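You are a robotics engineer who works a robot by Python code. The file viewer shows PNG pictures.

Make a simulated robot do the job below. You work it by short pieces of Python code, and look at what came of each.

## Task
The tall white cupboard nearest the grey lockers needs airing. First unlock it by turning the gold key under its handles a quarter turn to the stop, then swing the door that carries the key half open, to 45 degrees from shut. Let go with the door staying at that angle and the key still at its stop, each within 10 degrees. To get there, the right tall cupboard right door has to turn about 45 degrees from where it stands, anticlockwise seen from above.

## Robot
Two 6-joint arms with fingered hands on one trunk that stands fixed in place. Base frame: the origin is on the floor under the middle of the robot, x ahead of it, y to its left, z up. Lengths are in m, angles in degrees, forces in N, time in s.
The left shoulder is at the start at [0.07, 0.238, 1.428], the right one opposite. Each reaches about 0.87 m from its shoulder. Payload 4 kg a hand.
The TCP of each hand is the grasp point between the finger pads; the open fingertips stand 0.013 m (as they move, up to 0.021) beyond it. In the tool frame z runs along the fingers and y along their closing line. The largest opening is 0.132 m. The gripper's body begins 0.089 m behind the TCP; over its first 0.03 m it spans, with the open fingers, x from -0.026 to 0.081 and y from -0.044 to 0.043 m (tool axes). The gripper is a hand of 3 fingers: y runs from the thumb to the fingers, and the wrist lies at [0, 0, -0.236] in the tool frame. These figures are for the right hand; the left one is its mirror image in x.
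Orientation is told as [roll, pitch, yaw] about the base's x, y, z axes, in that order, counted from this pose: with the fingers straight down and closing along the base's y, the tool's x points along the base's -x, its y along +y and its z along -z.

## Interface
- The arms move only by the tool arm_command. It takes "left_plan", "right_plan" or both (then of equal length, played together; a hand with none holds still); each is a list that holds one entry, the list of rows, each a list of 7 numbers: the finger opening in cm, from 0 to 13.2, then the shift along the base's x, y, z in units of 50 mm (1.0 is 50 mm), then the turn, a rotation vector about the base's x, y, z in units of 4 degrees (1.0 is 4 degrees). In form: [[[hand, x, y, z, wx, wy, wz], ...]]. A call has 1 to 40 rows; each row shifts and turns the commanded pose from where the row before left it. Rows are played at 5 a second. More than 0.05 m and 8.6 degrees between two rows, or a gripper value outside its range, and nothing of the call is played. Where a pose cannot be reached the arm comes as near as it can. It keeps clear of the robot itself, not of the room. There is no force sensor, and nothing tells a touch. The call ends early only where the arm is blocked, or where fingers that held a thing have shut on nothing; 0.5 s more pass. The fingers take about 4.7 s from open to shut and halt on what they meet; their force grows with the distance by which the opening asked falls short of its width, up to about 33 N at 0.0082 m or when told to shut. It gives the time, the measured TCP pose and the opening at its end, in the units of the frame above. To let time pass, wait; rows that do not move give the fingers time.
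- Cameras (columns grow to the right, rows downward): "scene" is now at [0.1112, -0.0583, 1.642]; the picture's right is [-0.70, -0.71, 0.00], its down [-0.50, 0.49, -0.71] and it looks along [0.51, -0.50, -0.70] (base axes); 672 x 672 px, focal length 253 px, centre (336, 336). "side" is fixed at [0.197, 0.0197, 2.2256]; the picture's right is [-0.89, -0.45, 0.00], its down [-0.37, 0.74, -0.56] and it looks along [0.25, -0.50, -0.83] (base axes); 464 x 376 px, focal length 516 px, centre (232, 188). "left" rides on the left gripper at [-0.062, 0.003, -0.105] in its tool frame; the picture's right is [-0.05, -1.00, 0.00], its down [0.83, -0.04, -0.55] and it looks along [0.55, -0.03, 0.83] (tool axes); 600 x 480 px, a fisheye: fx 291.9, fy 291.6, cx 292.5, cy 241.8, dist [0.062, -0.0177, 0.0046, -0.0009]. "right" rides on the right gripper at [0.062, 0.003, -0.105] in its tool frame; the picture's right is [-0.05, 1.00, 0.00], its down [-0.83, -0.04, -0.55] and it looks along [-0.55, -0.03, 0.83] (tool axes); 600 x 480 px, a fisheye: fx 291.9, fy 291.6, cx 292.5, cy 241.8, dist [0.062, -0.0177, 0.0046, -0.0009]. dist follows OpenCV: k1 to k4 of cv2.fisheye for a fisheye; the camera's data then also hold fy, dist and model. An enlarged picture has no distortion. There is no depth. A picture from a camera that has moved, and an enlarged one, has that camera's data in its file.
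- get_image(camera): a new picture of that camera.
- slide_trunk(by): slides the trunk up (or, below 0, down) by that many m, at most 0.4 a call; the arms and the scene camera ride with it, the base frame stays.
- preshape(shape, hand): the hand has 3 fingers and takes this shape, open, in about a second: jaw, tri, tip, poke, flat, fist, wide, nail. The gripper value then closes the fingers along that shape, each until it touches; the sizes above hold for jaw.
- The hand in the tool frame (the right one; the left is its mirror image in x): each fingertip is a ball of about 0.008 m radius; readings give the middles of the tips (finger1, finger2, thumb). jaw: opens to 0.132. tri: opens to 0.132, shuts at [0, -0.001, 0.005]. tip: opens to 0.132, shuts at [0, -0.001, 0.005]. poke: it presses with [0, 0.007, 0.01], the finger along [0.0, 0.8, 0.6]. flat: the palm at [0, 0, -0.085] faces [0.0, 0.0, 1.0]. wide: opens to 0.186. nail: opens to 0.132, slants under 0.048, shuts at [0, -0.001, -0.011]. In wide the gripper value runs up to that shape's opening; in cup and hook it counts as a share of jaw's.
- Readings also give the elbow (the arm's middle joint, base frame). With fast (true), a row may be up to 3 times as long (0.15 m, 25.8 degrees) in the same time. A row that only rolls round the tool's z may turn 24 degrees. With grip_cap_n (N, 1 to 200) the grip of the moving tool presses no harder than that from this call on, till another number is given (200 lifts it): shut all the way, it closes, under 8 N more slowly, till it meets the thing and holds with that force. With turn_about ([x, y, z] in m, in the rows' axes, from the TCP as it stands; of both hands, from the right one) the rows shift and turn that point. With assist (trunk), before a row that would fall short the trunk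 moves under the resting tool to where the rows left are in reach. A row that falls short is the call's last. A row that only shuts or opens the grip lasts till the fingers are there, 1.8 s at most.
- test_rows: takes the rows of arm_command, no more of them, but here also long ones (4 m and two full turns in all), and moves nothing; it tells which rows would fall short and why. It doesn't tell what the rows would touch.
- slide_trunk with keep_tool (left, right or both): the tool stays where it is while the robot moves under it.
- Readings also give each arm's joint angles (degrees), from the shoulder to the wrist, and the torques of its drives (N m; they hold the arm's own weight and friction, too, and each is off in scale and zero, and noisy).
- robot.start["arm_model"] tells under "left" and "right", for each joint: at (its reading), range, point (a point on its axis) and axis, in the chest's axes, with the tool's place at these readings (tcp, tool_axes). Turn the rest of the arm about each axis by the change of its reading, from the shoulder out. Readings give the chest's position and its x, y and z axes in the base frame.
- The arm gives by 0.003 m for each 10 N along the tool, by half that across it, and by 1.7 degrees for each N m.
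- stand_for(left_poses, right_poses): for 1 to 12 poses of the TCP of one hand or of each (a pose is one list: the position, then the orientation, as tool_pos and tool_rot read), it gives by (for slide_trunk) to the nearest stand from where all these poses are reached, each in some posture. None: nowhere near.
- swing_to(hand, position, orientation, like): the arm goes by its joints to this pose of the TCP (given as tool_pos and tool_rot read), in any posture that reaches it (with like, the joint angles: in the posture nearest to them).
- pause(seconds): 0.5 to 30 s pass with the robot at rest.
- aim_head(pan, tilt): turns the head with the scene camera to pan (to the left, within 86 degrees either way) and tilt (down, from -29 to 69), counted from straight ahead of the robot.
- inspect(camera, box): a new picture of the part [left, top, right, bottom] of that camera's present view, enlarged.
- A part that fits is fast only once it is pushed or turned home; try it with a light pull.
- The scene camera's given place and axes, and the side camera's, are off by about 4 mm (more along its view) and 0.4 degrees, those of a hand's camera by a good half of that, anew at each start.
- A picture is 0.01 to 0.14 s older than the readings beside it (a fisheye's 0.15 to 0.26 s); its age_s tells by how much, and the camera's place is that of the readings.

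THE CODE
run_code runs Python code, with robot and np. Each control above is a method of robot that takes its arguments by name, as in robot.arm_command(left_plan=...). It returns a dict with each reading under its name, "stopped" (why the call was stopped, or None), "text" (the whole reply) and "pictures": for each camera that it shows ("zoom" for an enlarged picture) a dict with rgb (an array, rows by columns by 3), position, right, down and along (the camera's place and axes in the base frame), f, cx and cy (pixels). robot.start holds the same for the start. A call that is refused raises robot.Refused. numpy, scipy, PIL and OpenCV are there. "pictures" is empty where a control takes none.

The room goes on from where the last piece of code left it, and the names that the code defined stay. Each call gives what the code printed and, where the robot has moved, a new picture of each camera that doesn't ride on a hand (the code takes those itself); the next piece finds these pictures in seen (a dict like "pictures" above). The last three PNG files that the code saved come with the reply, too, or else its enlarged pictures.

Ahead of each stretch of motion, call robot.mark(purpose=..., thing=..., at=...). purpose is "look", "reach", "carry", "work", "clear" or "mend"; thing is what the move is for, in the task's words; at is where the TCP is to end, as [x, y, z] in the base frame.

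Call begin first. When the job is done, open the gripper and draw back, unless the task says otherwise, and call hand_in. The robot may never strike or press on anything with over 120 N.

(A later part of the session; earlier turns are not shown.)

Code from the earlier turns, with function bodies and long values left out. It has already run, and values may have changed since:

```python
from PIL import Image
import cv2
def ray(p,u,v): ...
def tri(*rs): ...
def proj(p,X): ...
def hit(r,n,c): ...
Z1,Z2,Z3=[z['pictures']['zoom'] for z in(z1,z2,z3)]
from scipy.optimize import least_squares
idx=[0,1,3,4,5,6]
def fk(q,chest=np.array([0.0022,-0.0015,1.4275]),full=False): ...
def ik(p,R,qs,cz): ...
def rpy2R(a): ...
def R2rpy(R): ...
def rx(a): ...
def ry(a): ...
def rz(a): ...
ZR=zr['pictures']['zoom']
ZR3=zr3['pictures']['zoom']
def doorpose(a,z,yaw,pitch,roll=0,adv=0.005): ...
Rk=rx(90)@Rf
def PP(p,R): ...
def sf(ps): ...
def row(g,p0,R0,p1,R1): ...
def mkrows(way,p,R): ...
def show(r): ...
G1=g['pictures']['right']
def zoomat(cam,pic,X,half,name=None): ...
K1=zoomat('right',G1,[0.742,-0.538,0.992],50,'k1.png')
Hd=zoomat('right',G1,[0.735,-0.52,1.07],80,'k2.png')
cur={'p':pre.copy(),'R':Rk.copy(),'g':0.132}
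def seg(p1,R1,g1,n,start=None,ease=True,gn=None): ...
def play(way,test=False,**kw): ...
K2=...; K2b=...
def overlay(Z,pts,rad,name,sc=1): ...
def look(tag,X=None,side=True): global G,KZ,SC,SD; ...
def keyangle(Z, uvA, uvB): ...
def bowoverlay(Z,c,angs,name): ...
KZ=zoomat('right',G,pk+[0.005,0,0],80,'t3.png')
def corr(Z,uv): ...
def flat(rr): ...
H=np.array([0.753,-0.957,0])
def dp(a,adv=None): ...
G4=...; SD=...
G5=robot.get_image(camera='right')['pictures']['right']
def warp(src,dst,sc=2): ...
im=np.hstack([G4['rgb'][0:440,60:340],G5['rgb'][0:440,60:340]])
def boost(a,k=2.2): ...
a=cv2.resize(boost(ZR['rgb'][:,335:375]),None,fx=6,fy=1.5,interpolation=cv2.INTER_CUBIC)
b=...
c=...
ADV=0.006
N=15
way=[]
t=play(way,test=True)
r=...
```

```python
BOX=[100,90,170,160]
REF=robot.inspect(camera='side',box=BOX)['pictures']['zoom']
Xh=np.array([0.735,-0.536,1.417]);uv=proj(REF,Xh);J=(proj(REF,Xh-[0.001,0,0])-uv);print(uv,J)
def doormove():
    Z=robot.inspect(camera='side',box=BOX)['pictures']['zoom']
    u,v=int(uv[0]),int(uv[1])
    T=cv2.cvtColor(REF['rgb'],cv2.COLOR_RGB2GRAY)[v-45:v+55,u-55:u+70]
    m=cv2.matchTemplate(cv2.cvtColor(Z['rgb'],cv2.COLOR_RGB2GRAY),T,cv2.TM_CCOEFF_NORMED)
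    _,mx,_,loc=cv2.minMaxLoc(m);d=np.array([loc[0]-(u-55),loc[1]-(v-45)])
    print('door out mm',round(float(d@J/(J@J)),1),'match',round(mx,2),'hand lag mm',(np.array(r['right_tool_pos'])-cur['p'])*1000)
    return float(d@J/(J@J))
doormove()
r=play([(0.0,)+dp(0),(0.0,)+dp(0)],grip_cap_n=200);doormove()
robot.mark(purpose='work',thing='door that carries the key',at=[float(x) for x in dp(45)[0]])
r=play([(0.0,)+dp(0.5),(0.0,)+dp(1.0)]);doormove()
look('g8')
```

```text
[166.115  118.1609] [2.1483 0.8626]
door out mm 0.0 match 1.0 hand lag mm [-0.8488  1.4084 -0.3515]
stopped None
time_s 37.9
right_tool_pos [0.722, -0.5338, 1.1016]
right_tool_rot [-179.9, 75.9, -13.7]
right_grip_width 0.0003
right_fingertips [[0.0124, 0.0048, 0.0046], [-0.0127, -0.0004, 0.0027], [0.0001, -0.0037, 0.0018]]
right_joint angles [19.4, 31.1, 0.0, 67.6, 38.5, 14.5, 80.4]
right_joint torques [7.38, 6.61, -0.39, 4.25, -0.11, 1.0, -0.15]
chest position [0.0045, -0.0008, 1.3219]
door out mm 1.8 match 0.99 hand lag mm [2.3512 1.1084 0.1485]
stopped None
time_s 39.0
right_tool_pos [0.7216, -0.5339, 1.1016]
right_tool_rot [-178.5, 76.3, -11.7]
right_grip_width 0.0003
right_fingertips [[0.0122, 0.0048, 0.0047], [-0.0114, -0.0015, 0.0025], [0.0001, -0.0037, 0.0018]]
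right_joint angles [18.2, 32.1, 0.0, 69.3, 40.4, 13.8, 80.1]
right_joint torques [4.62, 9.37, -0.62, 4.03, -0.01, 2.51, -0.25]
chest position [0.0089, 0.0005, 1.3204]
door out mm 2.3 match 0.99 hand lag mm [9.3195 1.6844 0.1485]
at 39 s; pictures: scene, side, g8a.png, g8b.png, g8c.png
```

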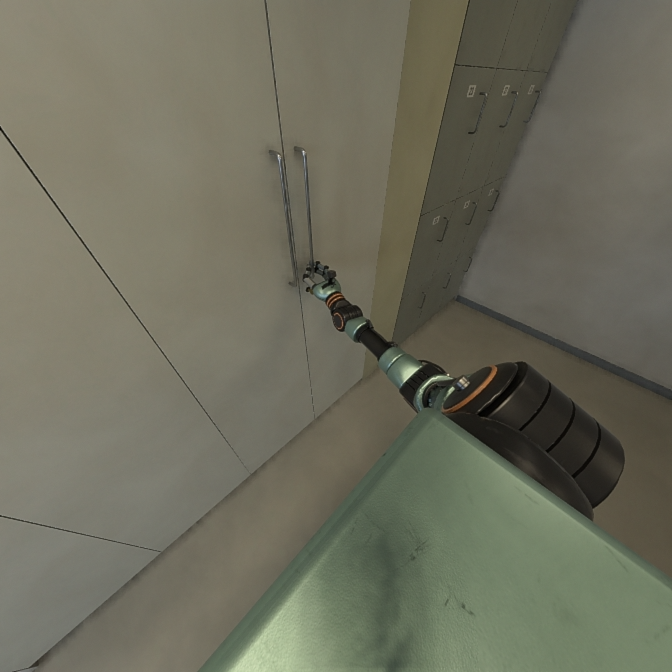

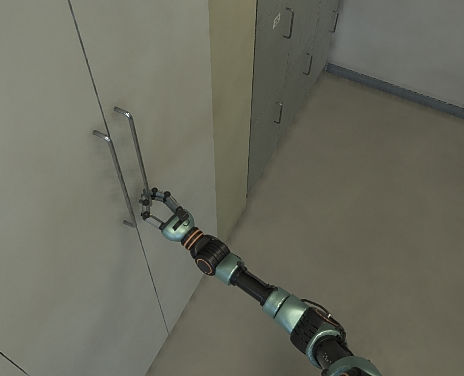

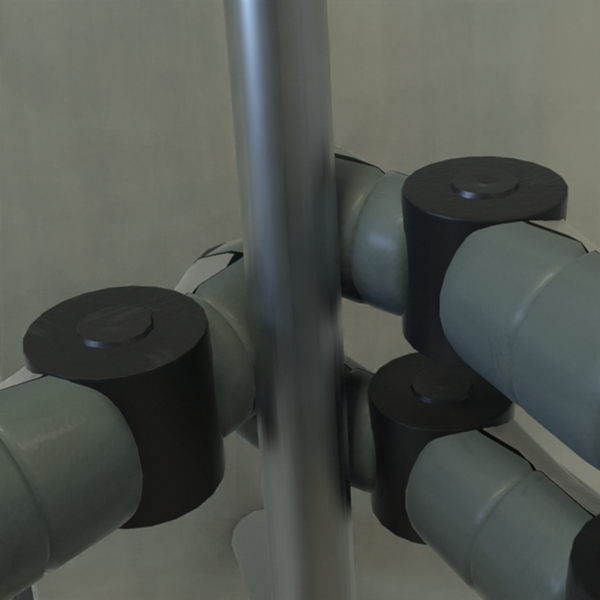

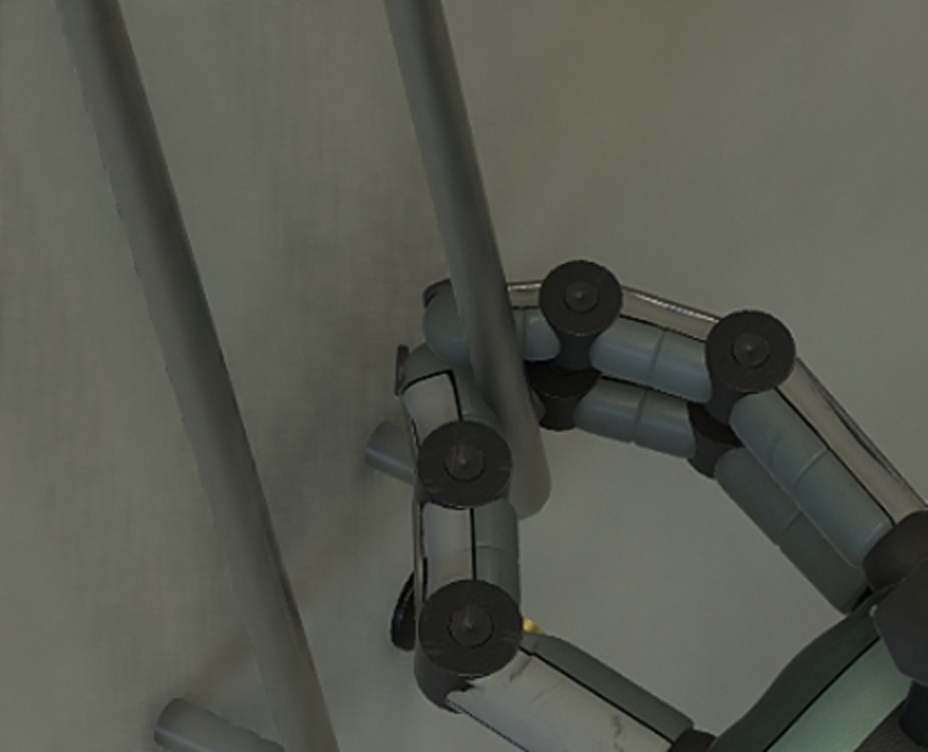

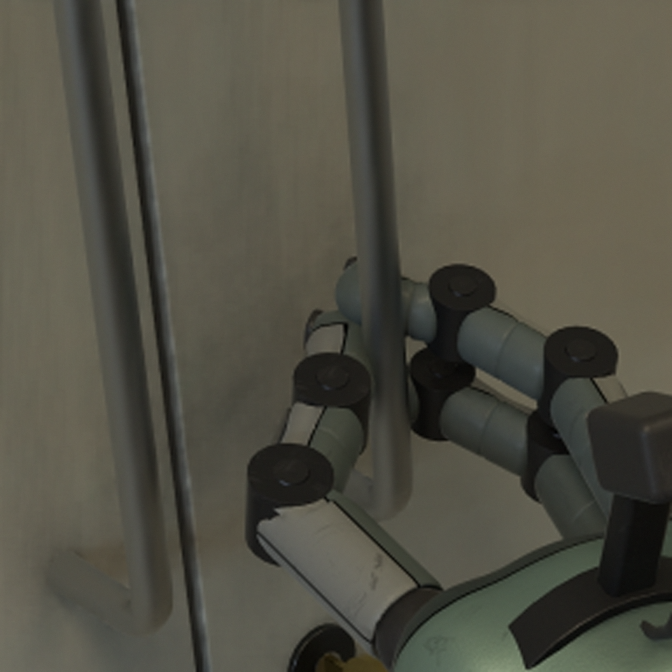

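```python
import glob,os
fs=sorted(glob.glob('*_zoom.png'))[-8:];print(fs)
def sub(rgb):
    u,v=int(uv[0]),int(uv[1]);k=6
    f=lambda a:cv2.resize(cv2.cvtColor(a,cv2.COLOR_RGB2GRAY),None,fx=k,fy=k,interpolation=cv2.INTER_CUBIC)
    T=f(REF['rgb'])[(v-45)*k:(v+55)*k,(u-55)*k:(u+70)*k]
    m=cv2.matchTemplate(f(rgb),T,cv2.TM_CCOEFF_NORMED);_,mx,_,loc=cv2.minMaxLoc(m)
    d=np.array([loc[0]/k-(u-55),loc[1]/k-(v-45)]);return round(float(d@J/(J@J)),2),round(mx,2)
for f in fs:
    a=np.array(Image.open(f).convert('RGB'))
    if a.shape==REF['rgb'].shape: print(f,sub(a))
def jac(q):
    p0,_=fk(q);Jm=[]
    for i in idx:
        qq=np.array(q,float);qq[i]+=0.01;Jm.append((fk(qq)[0]-p0)/np.radians(0.01))
    return np.array(Jm)
Jm=jac(r['right_joint angles']);print(Jm)
t0=(np.array([8.53,7.12,-0.83,4.5,-0.09,0.9,-0.04])+np.array([7.8,7.28,-0.32,4.33,-0.21,0.98,-0.01]))/2
W=np.diag([1,1,2,5,5,5])
for tq in ([7.38,6.61,-0.39,4.25,-0.11,1.0,-0.15],r['right_joint torques']):
    dt=(np.array(tq)-t0)[idx];F=np.linalg.lstsq(W@Jm,W@dt,rcond=None)[0];print('F',F,Jm@F-dt)
G=robot.get_image(camera='right')['pictures']['right']
KK2=robot.inspect(camera='right',box=[255,340,335,420])['pictures']['zoom'];Image.fromarray(boost(KK2['rgb'],1.6)).save('kk2.png')
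```

```text
[]
[[ 0.2138  0.0001  0.644 ]
 [-0.0932 -0.405   0.2823]
 [ 0.0346  0.2734  0.4704]
 [-0.0103 -0.0545 -0.0099]
 [-0.065  -0.0285  0.2254]
 [ 0.      0.     -0.0001]]
F [-2.6997  0.8225 -0.5154] [-0.124   0.3632  0.0539 -0.0518 -0.0243  0.125 ]
F [-20.1981  -0.2144   1.0169] [-0.1183  0.0873  0.1049  0.0703 -0.0227  0.2244]
at 39 s; pictures: kk2.png
```

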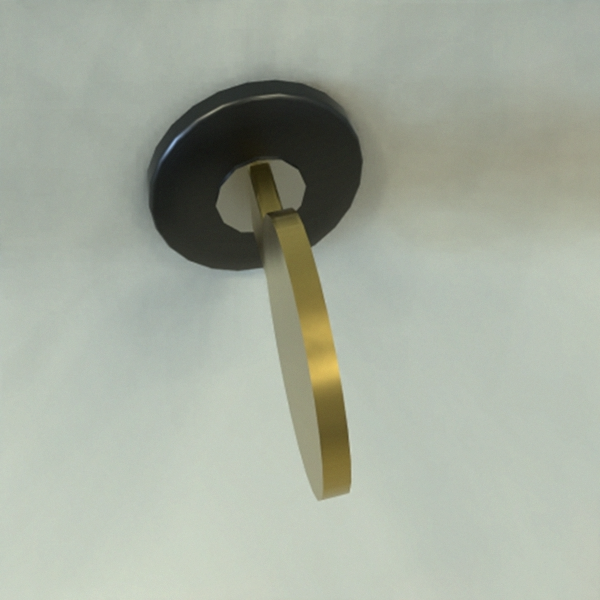

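```python
print('chord',keyangle(KK2,(283,211),(335,496)))
near=[(267,300),(283,380),(305,470),(319,500),(270,216),(290,275),(311,370),(323,470)]
far=[(298,212),(321,290),(340,375),(351.5,470),(351,492)]
def res(x):
    c=np.array([0.724,x[0],x[1]]);Rr=rx(x[2]);n=Rr[:,2];out=[]
    for pts,sg in ((near,-1),(far,1)):
        cc=c+sg*n*x[4]
        E=np.array([proj(KK2,cc+Rr@np.array([x[3]*np.cos(t),x[3]*np.sin(t),0])) for t in np.linspace(0,2*np.pi,1500)])
        out+=[np.min(np.linalg.norm(E-np.array(p),axis=1)) for p in pts]
    return np.array(out)
c0=hit(ray(KK2,309,353),[1,0,0],0.724);print(c0)
f=least_squares(res,[c0[1],c0[2],90,0.0118,0.00115],x_scale=[1e-3,1e-3,2,1e-3,1e-3],diff_step=1e-5);print(f.x,f.fun)
print(os.getcwd(),os.listdir('.'))
print(robot.start['text'][:1500])
```

```text
chord 90.28555552448508
[ 0.724  -0.5301  1.    ]
[-0.5298  1.0005 89.9237  0.0116  0.0012] [3.3736 0.8685 0.0638 1.6454 0.5281 0.363  1.7779 0.8193 0.1698 1.6891
 0.1736 0.4846 1.367 ]
/workdir/runs/start0 ['k1.png', 'o3.png', 'r3.png', 'g1a.png', 'g2b.png', 'now.json', 'k3.png', 'g1c.png', '.link', 'r1.png', 'k4.png', 'e2.png', 't0.png', '.new', 'g2a.png', '.mark', 'h0.png', 'c2.png', 'g8a.png', 'd2.png', 'g5b.png', 'r6.png', 'g7a.png', 'h1b.png', 't3.png', '.shown', 'g7c.png', 'h1c.png', 'kk.png', 'o1.png', 'r7.png', 'l0.png', 'r5.png', 'g2c.png', 'g8b.png', 't2.png', 'g5c.png', 'printed.txt', 'c1.png', 'r4.png', 'c3.png', 'g7b.png', 'kk2.png', 'o2.png', 'r2.png', 'g8c.png', 'pics', 'g1b.png', 'e3.png', 'd1.png', 'r0.png', 't1.png', 'b1.png', 'k2.png', 'g5a.png', 'e1.png']
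time_s: 0.0
left_tool_pos: [0.3156, 0.3261, 1.3217]
left_tool_rot: [0.0, 0.2, -0.1]
left_grip_width: 0.1315
left_shape: jaw
left_fingertips: [[-0.0124, 0.0738, 0.0049], [0.0114, 0.0739, 0.0053], [0.0, -0.0744, 0.0037]]
left_joint angles: [14.4, 126.5, 0.0, 137.1, -53.6, 75.4, -52.5]
left_joint torques: [3.58, 7.69, -1.55, -3.76, 0.08, 0.03, 0.04]
left_elbow: [0.0497, 0.4959, 1.6219]
right_tool_pos: [0.4184, -0.4778, 1.4259]
right_tool_rot: [0.0, 0.0, -0.1]
right_grip_width: 0.1319
right_shape: jaw
right_fingertips: [[0.0123, 0.0742, 0.0052], [-0.0129, 0.0746, 0.0044], [0.0, -0.0747, 0.0035]]
right_joint angles: [0.2, 134.3, 0.0, 92.5, -45.7, 88.3, 91.8]
right_joint torques: [5.42, 9.05, -0.37, -3.47, -0.07, 0.03, -0.09]
right_elbow: [0.0969, -0.4661, 1.6498]
trunk travel left (down, up): [-0.873, 0.067]
chest position: [0.0022, -0.0015, 1.4275]
chest axes: [[1.0, -0.0002, -0.0014], [0.0002, 1.0, 0.0002], [0.0014, -0.0002, 1.0]]
head pan, tilt: [-44.6, 44.5]
at 39 s; pictures: none, as the robot has not moved
```

```python
A2=robot.inspect(camera='side',box=[80,90,230,240])['pictures']['zoom']
a=warp(Z2,A2).mean(2);b=warp(A2,A2).mean(2)
Image.fromarray(np.clip(np.dstack([a,b,b])*1.7,0,255).astype(np.uint8)).save('d3.png')
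def shift(Za,Zb,u,v,h=25,k=8):
    f=lambda a:cv2.resize(cv2.cvtColor(a,cv2.COLOR_RGB2GRAY),None,fx=k,fy=k,interpolation=cv2.INTER_CUBIC)
    T=f(Za['rgb'])[(v-h)*k:(v+h)*k,(u-h)*k:(u+h)*k];S=f(Zb['rgb'])[(v-h-10)*k:(v+h+10)*k,(u-h-10)*k:(u+h+10)*k]
    _,mx,_,loc=cv2.minMaxLoc(cv2.matchTemplate(S,T,cv2.TM_CCOEFF_NORMED));return np.array(loc)/k-10,mx
Jx=proj(Z2,Xh-[0.001,0,0])-proj(Z2,Xh)
for nm,u,v in(('right',150,58),('left',100,116)):
    d,mx=shift(Z2,A2,u,v,30);print(nm,d,d@Jx/(Jx@Jx),mx)
gz=robot.inspect(camera='right',box=[190,310,300,420])['pictures']['zoom'];Image.fromarray(boost(gz['rgb'],2)).save('gz.png')
gz2=robot.inspect(camera='right',box=[110,0,290,180])['pictures']['zoom'];Image.fromarray(boost(gz2['rgb'],2)).save('gz2.png')
```

```text
right [2.125 0.75 ] 2.083954235130799 0.9845807552337646
left [0.375 0.125] 0.36522065377366547 0.9384291768074036
at 39 s; pictures: d3.png, gz.png, gz2.png
```

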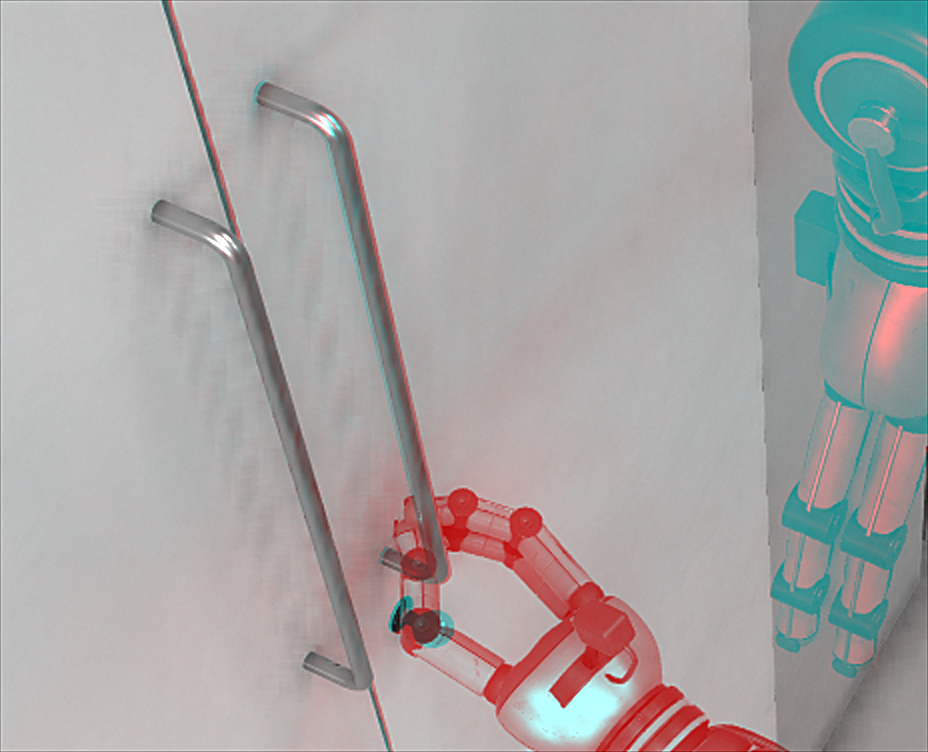

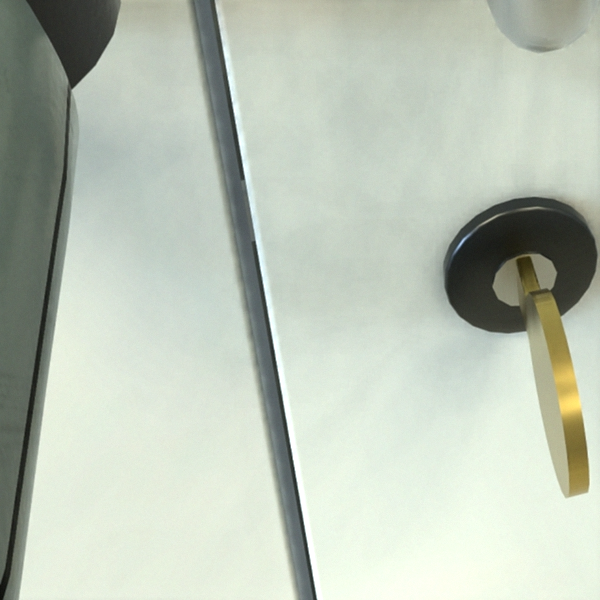

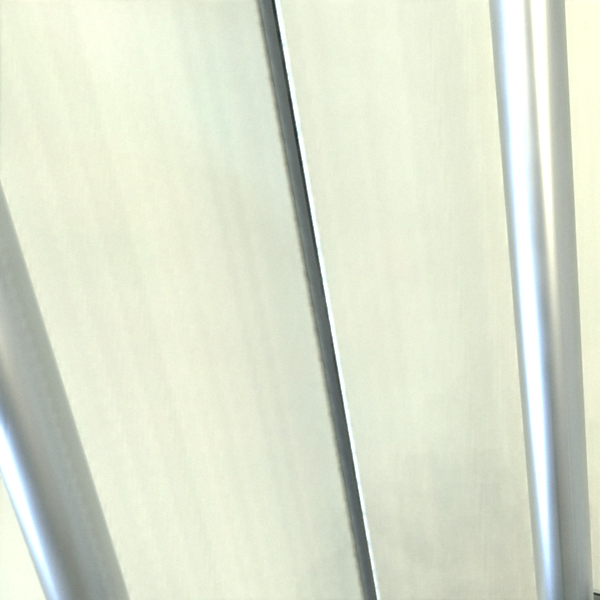

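```python
for x in (0.765,0.77,0.775,0.78): print(x,hit(corr(gz,(243,180)),[1,0,0],x),hit(corr(gz,(254,241)),[1,0,0],x))
X=hit(ray(gz,248,210),[1,0,0],0.77)
gz3=zoomat('right',G,X,20);Image.fromarray(boost(gz3['rgb'],2.3)).save('gz3.png')
def strip(Z,x=0.768,z0=0.93,z1=1.07,y0=-0.507,y1=-0.487,k=2.5):
    zs=np.linspace(z1,z0,700);ys=np.linspace(y1,y0,160)
    Pp=np.stack(np.broadcast_arrays(x,ys[None,:],zs[:,None]),-1).reshape(-1,3)-Z['position']
    c=np.stack([Pp@Z['right'],Pp@Z['down'],Pp@Z['along']],-1)
    if Z.get('model')=='fisheye':
        K=np.array([[Z['f'],0,Z['cx']],[0,Z['fy'],Z['cy']],[0,0,1]])
        m=cv2.fisheye.projectPoints(c.reshape(1,-1,3),np.zeros(3),np.zeros(3),K,np.array(Z['dist']))[0][0]
    else: m=np.stack([Z['cx']+Z['f']*c[:,0]/c[:,2],Z['cy']+Z['f']*c[:,1]/c[:,2]],-1)
    m=m.reshape(700,160,2).astype(np.float32)
    return boost(cv2.remap(Z['rgb'],m[...,0],m[...,1],cv2.INTER_CUBIC),k)
Image.fromarray(np.hstack([strip(Z) for Z in (ZR,G1,K1,Hd,K2,G4,gz)])).save('st.png')
```

```text
0.765 [ 0.765  -0.4921  1.0047] [ 0.765  -0.4922  0.9933]
0.77 [ 0.77   -0.4915  1.0007] [ 0.77   -0.4916  0.9889]
0.775 [ 0.775  -0.491   0.9967] [ 0.775  -0.4911  0.9845]
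0.78 [ 0.78   -0.4904  0.9927] [ 0.78   -0.4905  0.9801]
at 39 s; pictures: gz3.png, st.png
```

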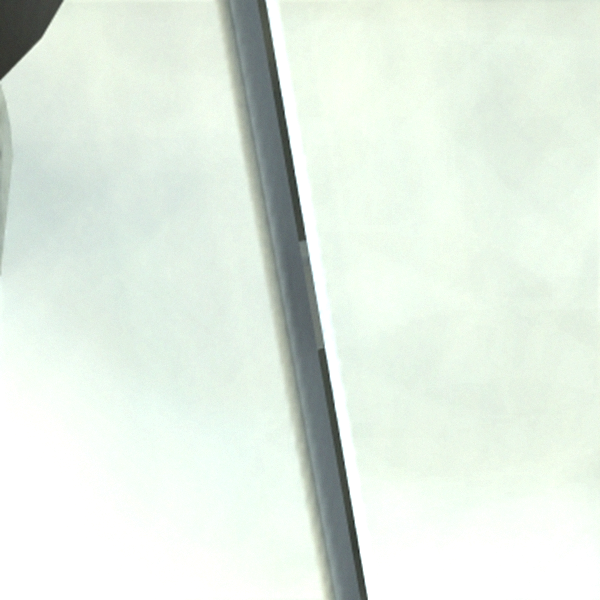

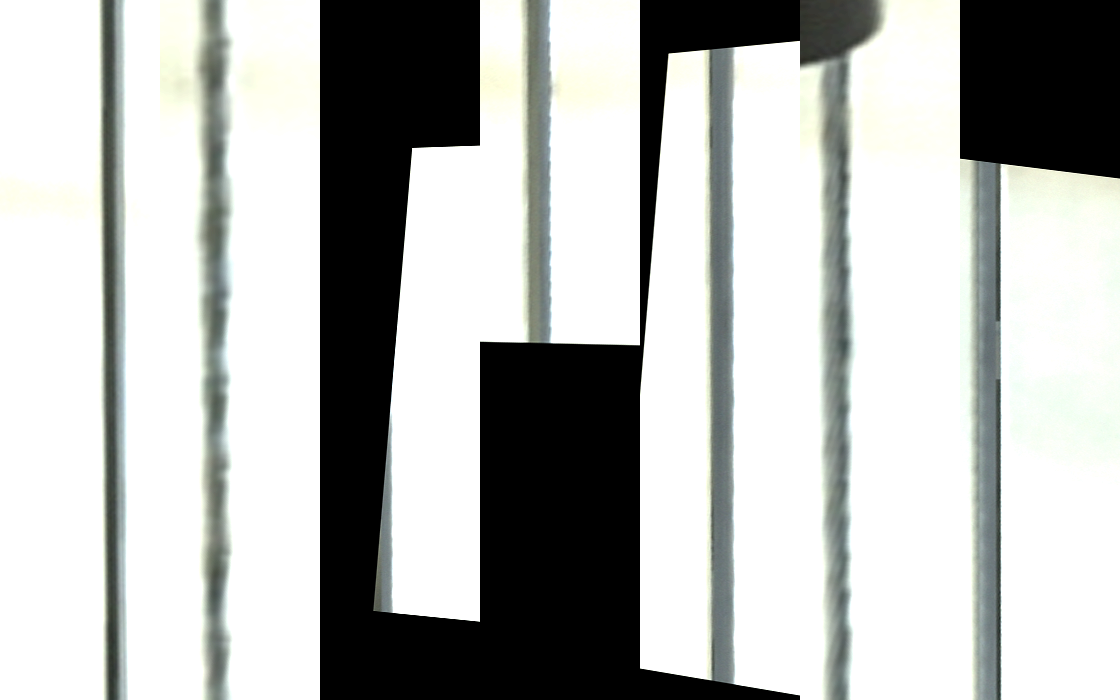

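```python
g=ZR['rgb'].astype(float).mean(2)
for v in range(230,420,6):
    z=hit(ray(ZR,356,v),[1,0,0],0.768)[2]
    print(v,round(z,3),g[v:v+6,348:362].mean(0).round().astype(int))
g=gz['rgb'].astype(float).mean(2)
for v in (150,170,190,210,230,250,270):
    u=int(243+(v-180)*11/61);print(v,g[v,u-14:u+6].round().astype(int))
a=cv2.resize(boost(Hd['rgb'][245:285,0:120],2.5),None,fx=8,fy=8,interpolation=cv2.INTER_CUBIC);Image.fromarray(a).save('e4.png')
print('Hd z at u=0',hit(ray(Hd,0,262),[1,0,0],0.768))
a=cv2.resize(boost(ZR3['rgb'][330:450,470:505],2.2),None,fx=8,fy=6,interpolation=cv2.INTER_CUBIC);Image.fromarray(a).save('e5.png');print(proj(ZR3,[0.768,-0.5,0.997]))
```

```text
230 0.952 [141 143 132 100  75  72  55  33  27  26  38  74 107 119]
236 0.956 [140 140 128  98  75  72  54  32  26  24  37  74 106 118]
242 0.959 [140 139 124  94  74  71  54  32  26  25  37  73 105 118]
248 0.962 [139 136 118  88  69  66  51  31  26  25  36  72 104 115]
254 0.966 [137 133 113  84  67  64  50  31  26  26  37  72 104 116]
260 0.969 [138 131 110  82  65  62  48  30  27  26  37  72 103 115]
266 0.972 [138 131 110  83  67  62  48  30  27  27  39  73 103 114]
272 0.975 [138 131 111  85  70  63  46  29  27  28  40  76 104 114]
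278 0.979 [137 129 108  85  70  63  46  30  28  28  41  75 104 113]
284 0.982 [136 128 107  84  69  63  47  30  27  27  41  75 104 113]
290 0.985 [134 126 104  82  68  62  47  31  28  29  40  72 101 111]
296 0.988 [134 126 102  80  66  60  45  31  29  29  40  69  96 106]
302 0.991 [136 126 101  79  66  59  45  30  29  28  39  70  97 105]
308 0.994 [136 126 101  79  66  60  45  31  30  29  40  71  97 106]
314 0.997 [137 124  97  77  67  59  46  31  29  29  41  74 102 111]
320 1.0 [135 122  93  75  67  59  44  30  28  28  42  78 105 113]
326 1.003 [134 119  88  72  67  59  43  29  27  27  41  78 107 115]
332 1.006 [136 118  86  69  66  58  43  28  27  26  41  78 108 115]
338 1.009 [134 116  83  68  65  57  42  28  26  27  40  76 107 113]
344 1.012 [137 118  83  67  64  54  40  29  27  27  40  74 103 111]
350 1.015 [134 116  83  68  64  53  39  29  27  26  39  74 103 112]
356 1.018 [129 111  81  69  65  52  38  28  26  25  38  74 102 110]
362 1.021 [122 106  79  69  66  55  39  29  27  26  39  73 100 107]
368 1.024 [115 100  77  70  67  54  38  29  27  26  39  73 100 105]
374 1.027 [110  96  75  70  67  53  38  30  29  27  40  72  97 102]
380 1.03 [114  98  75  69  67  54  39  31  29  28  38  71  95 100]
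386 1.032 [121 104  77  69  67  54  40  31  29  29  39  71  96 102]
392 1.035 [124 105  77  69  65  51  38  31  29  28  40  71  98 104]
398 1.038 [118 101  78  69  64  50  37  31  30  29  41  73  99 106]
404 1.041 [114  98  78  70  64  49  37  31  30  29  41  74 100 106]
410 1.043 [109  93  76  70  64  48  36  31  29  29  42  76 103 108]
416 1.046 [109  94  75  70  64  48  35  30  29  29  43  79 106 110]
150 [ 59  56  52  54  51  49  48  47  47  48  46  48  41  30  29  26  39  92
 125 125]
170 [ 54  52  49  46  47  45  46  45  45  46  47  47  34  26  25  31  72 123
 130 125]
190 [ 56  52  49  46  43  42  43  42  44  44  44  45  45  49  48  45  58  96
 118 115]
210 [ 57  53  47  45  45  45  44  43  45  42  44  45  48  51  48  49  83 120
 122 118]
230 [ 52  48  47  45  45  44  43  46  45  45  47  47  51  51  48  59 101 119
 115 114]
250 [ 55  49  50  47  48  48  46  47  47  47  47  44  35  31  25  38  86 121
 123 119]
270 [ 55  54  51  49  49  50  48  49  48  49  48  39  31  29  26  65 122 128
 120 119]
Hd z at u=0 [ 0.768  -0.494   1.0016]
[489.1324 391.6399]
at 39 s; pictures: e4.png, e5.png
```

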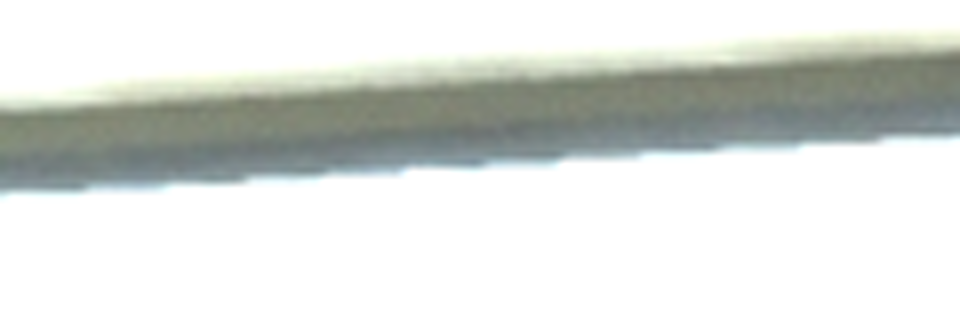

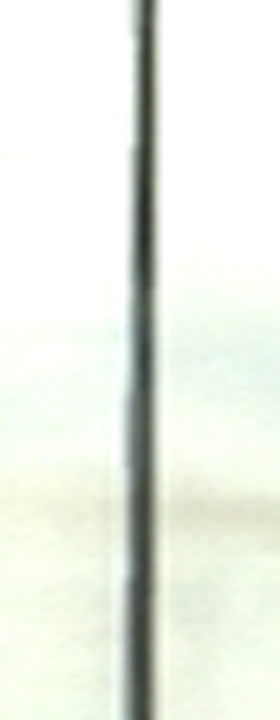

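```python
robot.mark(purpose='mend',thing='gold key',at=[0.722,-0.534,0.998])
p0_,R0_=dp(0)
r=play([(0.0,)+dp(0.4),(0.0,p0_,R0_),(0.024,p0_,R0_)])
out=doormove()
pk2=np.array([0.7225-out/1000,-0.5338,0.9978]);R90=rx(90)@Rk
way=seg(pk2,R90,0.03,9,gn=2)
way=[(g_ if i<6 else g_-0.004*(i-5),p_,R_) for i,(g_,p_,R_) in enumerate(way)]
t=play(way,test=True)
if 'every row' in t and r['right_grip_width']>0.02:
    r=play(way);doormove();look('g9')
```

```text
stopped None
time_s 41.0
right_tool_pos [0.7184, -0.5333, 1.1013]
right_tool_rot [-179.2, 76.0, -13.4]
right_grip_width 0.0242
right_fingertips [[0.0121, 0.0199, 0.0046], [-0.0126, 0.02, 0.0054], [0.0003, -0.021, 0.004]]
right_joint angles [19.1, 31.0, 0.0, 68.0, 41.0, 14.4, 77.9]
right_joint torques [8.67, 7.23, -0.45, 4.53, -0.07, 0.81, -0.13]
chest position [0.0019, 0.0, 1.32]
door out mm 0.0 match 1.0 hand lag mm [-1.2488  1.6084 -0.1515]
every row is in reach
right fingertips at the last pose, as now bent (base frame): [[0.728, -0.554, 1.01], [0.728, -0.554, 0.986], [0.727, -0.513, 0.998]]
stopped None
time_s 43.5
right_tool_pos [0.723, -0.5323, 0.9986]
right_tool_rot [-111.7, 89.7, 68.8]
right_grip_width 0.017
right_fingertips [[0.0124, 0.0154, 0.0049], [-0.0124, 0.0155, 0.005], [0.0003, -0.0175, 0.0047]]
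right_joint angles [23.6, 32.7, 0.0, 49.6, -32.6, 23.9, 151.1]
right_joint torques [8.68, 8.09, -0.53, 4.24, 0.13, 0.42, -0.02]
chest position [0.0019, -0.0001, 1.32]
door out mm 0.0 match 1.0 hand lag mm [0.5 1.5 0.8]
at 44 s; pictures: scene, side, g9a.png, g9b.png, g9c.png
```

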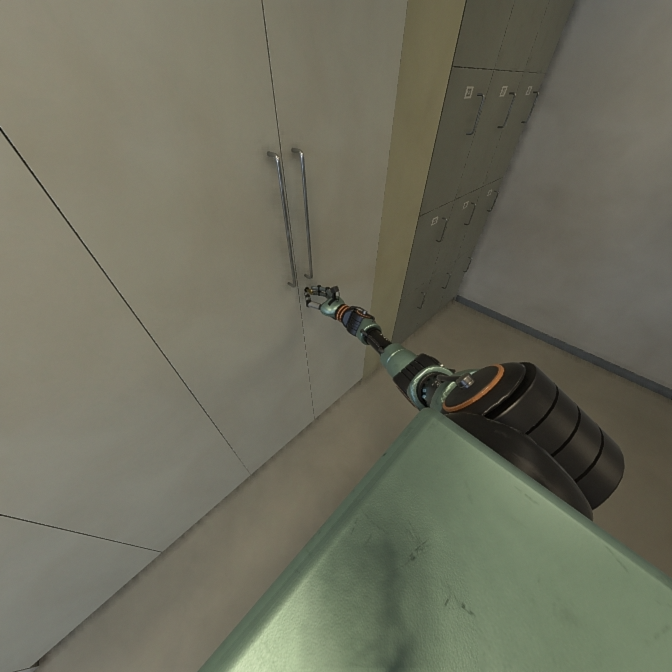

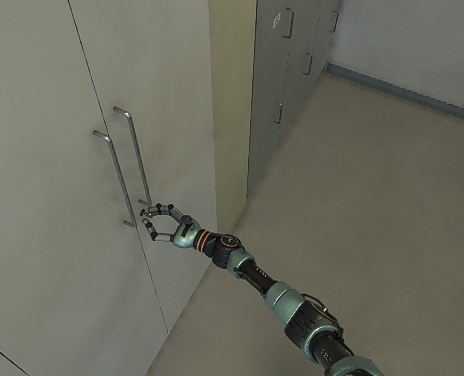

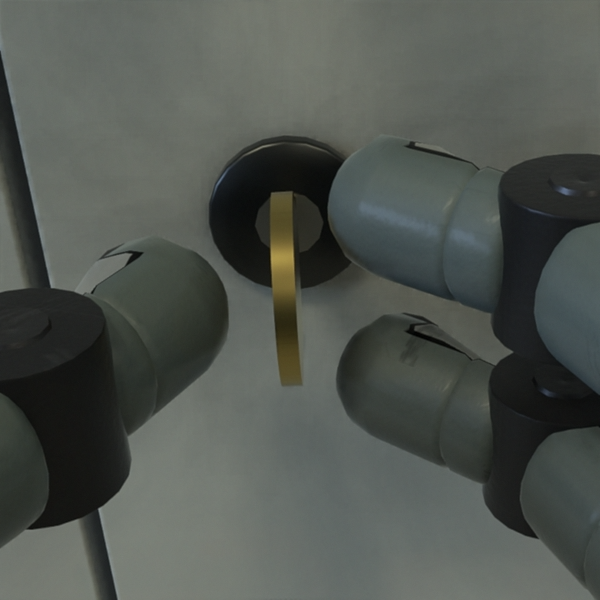

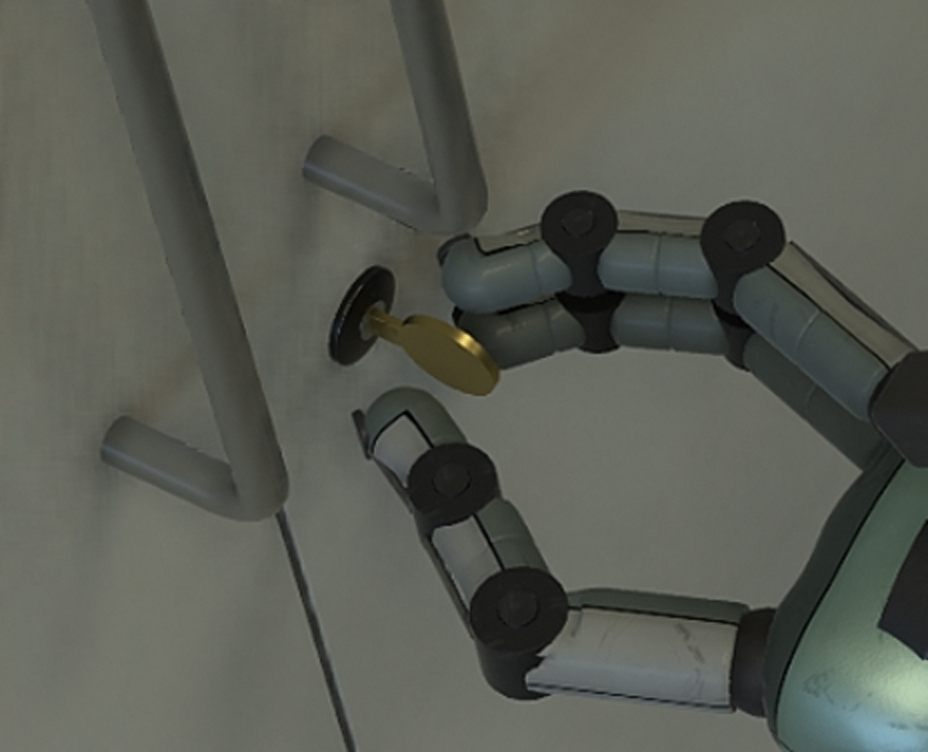

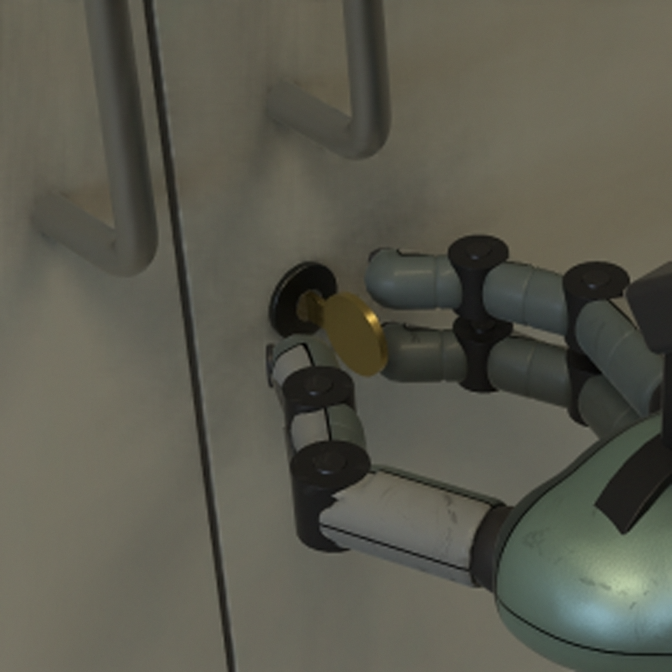

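```python
pk=np.array([0.7228,-0.5341,0.9981])
r=play([(0.0,pk,R90)]*2,grip_cap_n=16)
robot.mark(purpose='work',thing='gold key',at=[float(x) for x in pk])
way=[(0.0,pk,rx(a)@Rk) for a in (86,80,72,64,56,48,40,32,24,16,8,0,-7,-13,-17)]
r=play(way);look('g10')
```

```text
stopped None
time_s 45.1
right_tool_pos [0.7238, -0.5345, 0.9994]
right_tool_rot [-105.1, 89.8, 75.1]
right_grip_width 0.0
right_fingertips [[0.0118, 0.0073, 0.0045], [-0.0126, 0.0074, 0.0054], [0.0002, -0.0072, 0.0044]]
right_joint angles [23.9, 32.6, 0.0, 49.1, -32.5, 24.1, 150.9]
right_joint torques [8.4, 7.57, -0.46, 4.72, 0.21, 0.59, -0.19]
chest position [0.0022, -0.0003, 1.32]
stopped None
time_s 48.6
right_tool_pos [0.7237, -0.5354, 0.9993]
right_tool_rot [90.1, -16.9, -90.0]
right_grip_width 0.0
right_fingertips [[0.012, 0.0093, 0.0058], [-0.0118, 0.0036, 0.0037], [0.0002, -0.0072, 0.0044]]
right_joint angles [23.7, 32.8, 0.0, 49.7, -32.7, 23.6, 44.1]
right_joint torques [7.47, 5.89, -0.76, 4.72, -0.22, 1.09, -0.37]
chest position [0.0025, -0.0007, 1.3206]
at 49 s; pictures: scene, side, g10a.png, g10b.png, g10c.png
```

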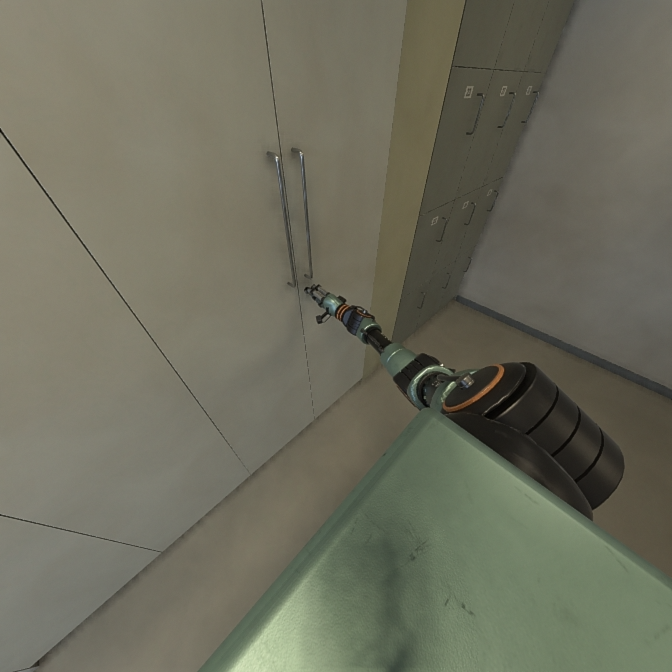

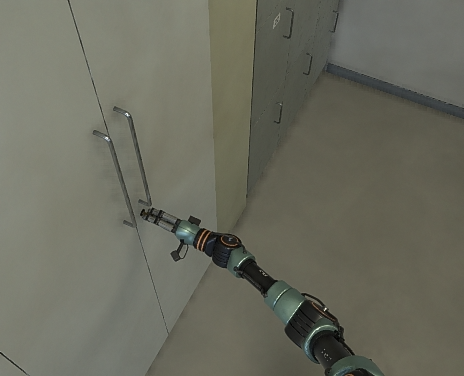

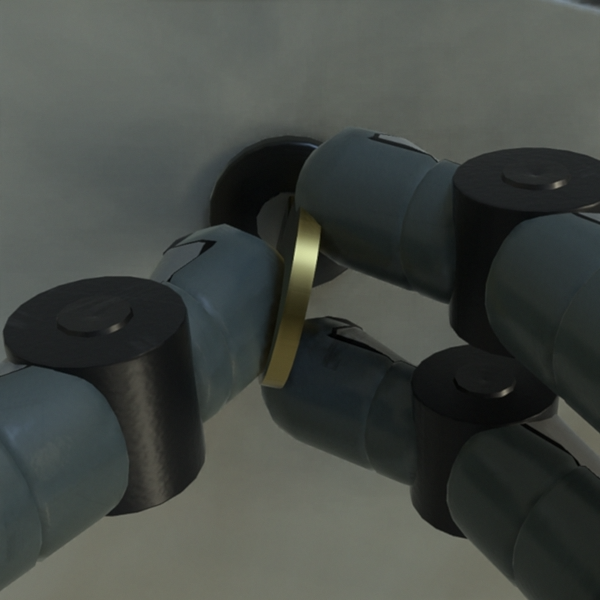

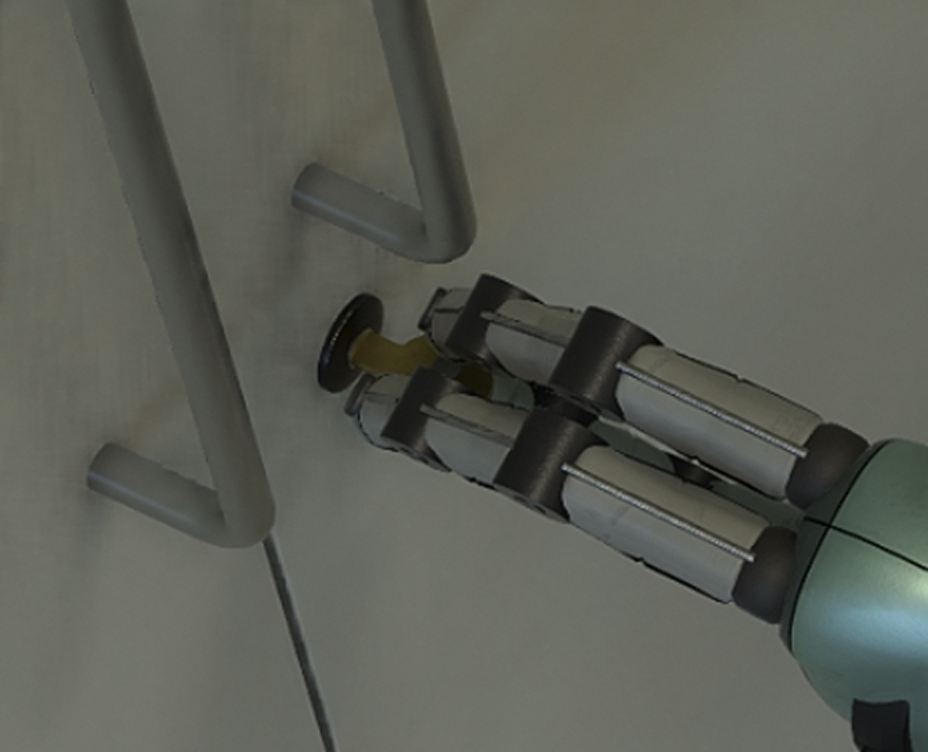

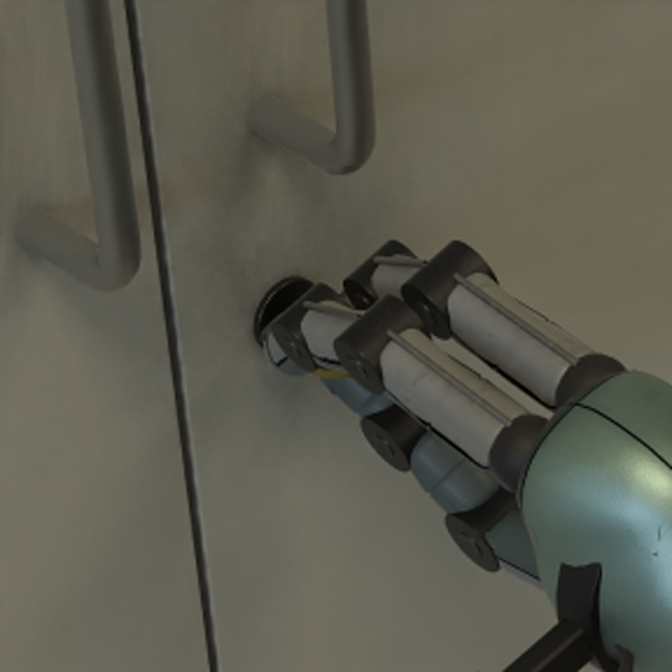

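```python
print('key',keyangle(KZ,(299,200),(262.5,385)),keyangle(KZ,(303,200),(272,387)))
KZ2=zoomat('right',G,pk+[0.005,0.002,0],42);Image.fromarray(boost(KZ2['rgb'],1.8)).save('kz2.png')
```

```text
key -0.9886073793800436 -3.0138089557986376
at 49 s; pictures: kz2.png
```

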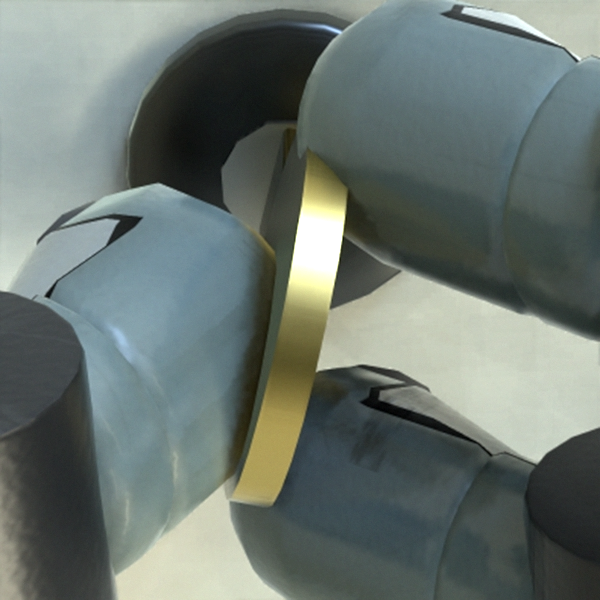

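```python
def fitkey(Z,faceA,faceB,x0,a0,cuv,yaw=0):
    def res(x):
        c=np.array([x0,x[0],x[1]]);Rr=rz(yaw)@rx(x[2]-100);n=Rr[:,2];out=[]
        for pts,sg in ((faceA,-1),(faceB,1)):
            cc=c+sg*n*0.0012
            t=np.linspace(0,2*np.pi,4000);Pp=cc+(Rr@np.stack([0.0116*np.cos(t),0.0116*np.sin(t),0*t])).T-Z['position']
            E=np.stack([Z['cx']+Z['f']*(Pp@Z['right'])/(Pp@Z['along']),Z['cy']+Z['f']*(Pp@Z['down'])/(Pp@Z['along'])],-1)
            out+=[np.min(np.linalg.norm(E-np.array(p),axis=1)) for p in pts]
        return np.array(out)
    c0=hit(ray(Z,*cuv),[1,0,0],x0)
    f=least_squares(res,[c0[1],c0[2],a0+100],x_scale=[1e-3,1e-3,2],diff_step=1e-5);return f.x-[0,0,100],f.fun
for x0 in (0.724,0.727):
    print(fitkey(KZ2,[(307,152),(302,205),(290,275),(274,360),(255,435),(233,498)],[(347,192),(341,240),(327,320),(309,400),(291,465),(273,504)],x0,0,(290,328)))
# plug corners
def ang(Z,c,pts,x=0.745):
    C=hit(ray(Z,*c),[1,0,0],x)
    return [round(float(np.degrees(np.arctan2(*( (hit(ray(Z,*p),[1,0,0],x)-C)[[2,1]])))%30),1) for p in pts]
def edge(Z,a,b,x=0.745):
    d=hit(ray(Z,*a),[1,0,0],x)-hit(ray(Z,*b),[1,0,0],x);return round(float(np.degrees(np.arctan2(d[2],d[1]))%30),1)
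print('start edges',edge(K2b,(270.5,252),(276,231)),edge(K2b,(276,231),(293,214)),edge(K2b,(361,249),(355,227)))
print('now edges',edge(KZ2,(221,169),(234,143)),edge(KZ2,(234,143),(261,125)),edge(KZ2,(221,169),(223,199)))
```

```text
(array([-0.5301,  0.9965, -1.3138]), array([0.5977, 0.7975, 0.1999, 0.9397, 0.1382, 0.6753, 0.4425, 0.0184,
       0.071 , 0.3914, 0.2831, 0.6468]))
(array([-0.5321,  0.9969, -1.149 ]), array([0.7683, 0.0747, 0.7393, 0.1084, 0.8983, 0.4349, 0.5379, 0.6649,
       0.5425, 0.1458, 0.3196, 0.0666]))
start edges 17.8 17.4 17.4
now edges 12.1 10.9 14.1
at 49 s; pictures: none, as the robot has not moved
```

```python
r=play([(0.0,pk,rx(a)@Rk) for a in (-20,-23)])
G=robot.get_image(camera='right')['pictures']['right']
KZ3=zoomat('right',G,pk+[0.005,0.002,0],42);Image.fromarray(boost(KZ3['rgb'],1.8)).save('kz3.png')
```

```text
stopped None
time_s 49.4
right_tool_pos [0.724, -0.5349, 0.9991]
right_tool_rot [90.0, -22.7, -90.0]
right_grip_width 0.0
right_fingertips [[0.0119, 0.0111, 0.0069], [-0.0118, 0.0036, 0.0037], [0.0002, -0.0072, 0.0044]]
right_joint angles [23.8, 32.8, 0.0, 49.6, -32.9, 23.6, 38.4]
right_joint torques [7.86, 6.36, -0.5, 4.65, -0.15, 0.87, -0.29]
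chest position [0.0025, -0.0002, 1.3206]
at 49 s; pictures: scene, side, kz3.png
```

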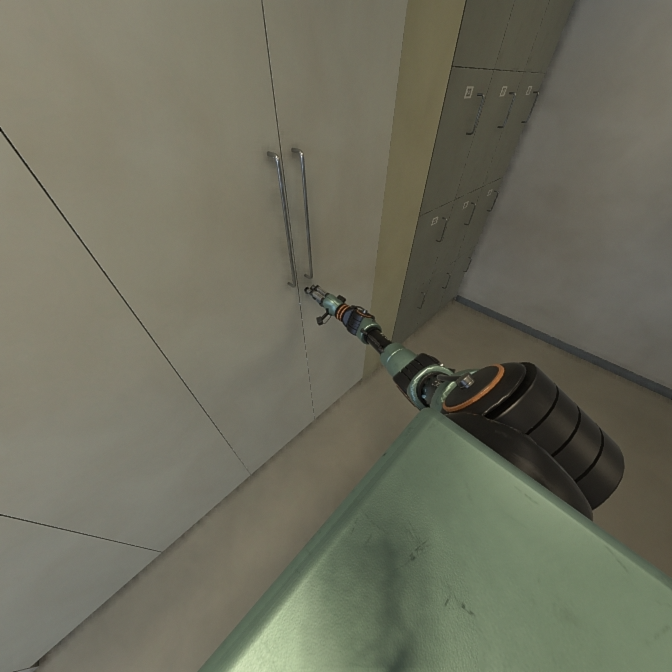

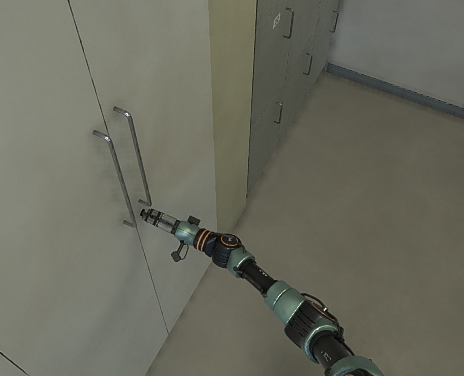

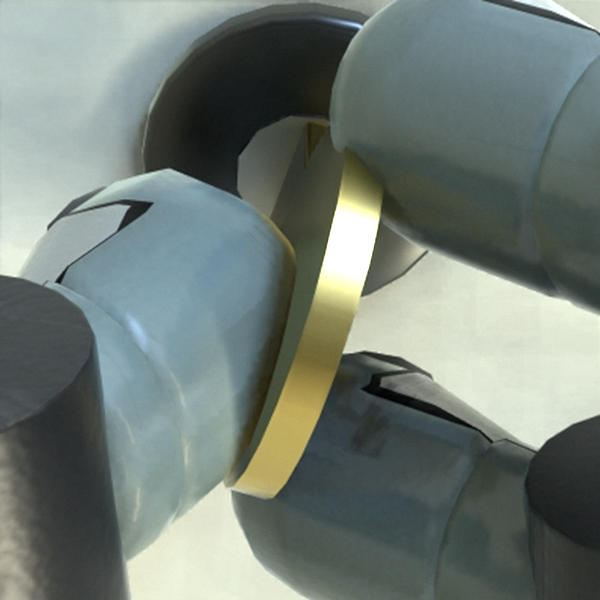

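```python
print(fitkey(KZ3,[(345,153),(336,205),(318,280),(293,360),(266,430),(233,488)],[(383,192),(373,245),(353,320),(326,395),(299,460),(272,497)],0.727,0,(308,320)))
```

```text
(array([-0.5319,  0.9978, -0.3456]), array([0.3412, 1.0402, 0.611 , 0.5809, 0.5105, 0.7784, 0.7896, 0.9811,
       1.0233, 0.4237, 0.7106, 0.6581]))
at 49 s; pictures: none, as the robot has not moved
```

```python
def kp(a,roll): return H+rz(a)@(pk-H),rz(a)@rx(roll)@Rk
robot.mark(purpose='mend',thing='door that carries the key',at=[float(x) for x in kp(4.5,0)[0]])
way=[(0.0,)+kp(a,ro) for a,ro in ((0,-17),(0,-9),(0.2,-3),(0.6,0),(1.0,0))]
r=play(way);doormove()
G=robot.get_image(camera='right')['pictures']['right'];KZ=zoomat('right',G,cur['p']+[0.005,0,0],80,'t5.png')
```

```text
stopped None
time_s 50.7
right_tool_pos [0.7174, -0.5353, 1.0]
right_tool_rot [90.1, 0.1, -89.1]
right_grip_width 0.0
right_fingertips [[0.0118, 0.0073, 0.0063], [-0.0123, 0.0085, 0.0052], [0.0002, -0.0072, 0.0044]]
right_joint angles [22.4, 33.6, 0.0, 50.8, -32.3, 24.3, 61.7]
right_joint torques [6.03, 6.36, -0.65, 3.35, -0.04, 0.93, -0.11]
chest position [0.0027, -0.0005, 1.3219]
door out mm 5.5 match 0.99 hand lag mm [ 1.976  -0.6085  1.9   ]
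at 51 s; pictures: scene, side, t5.png
```

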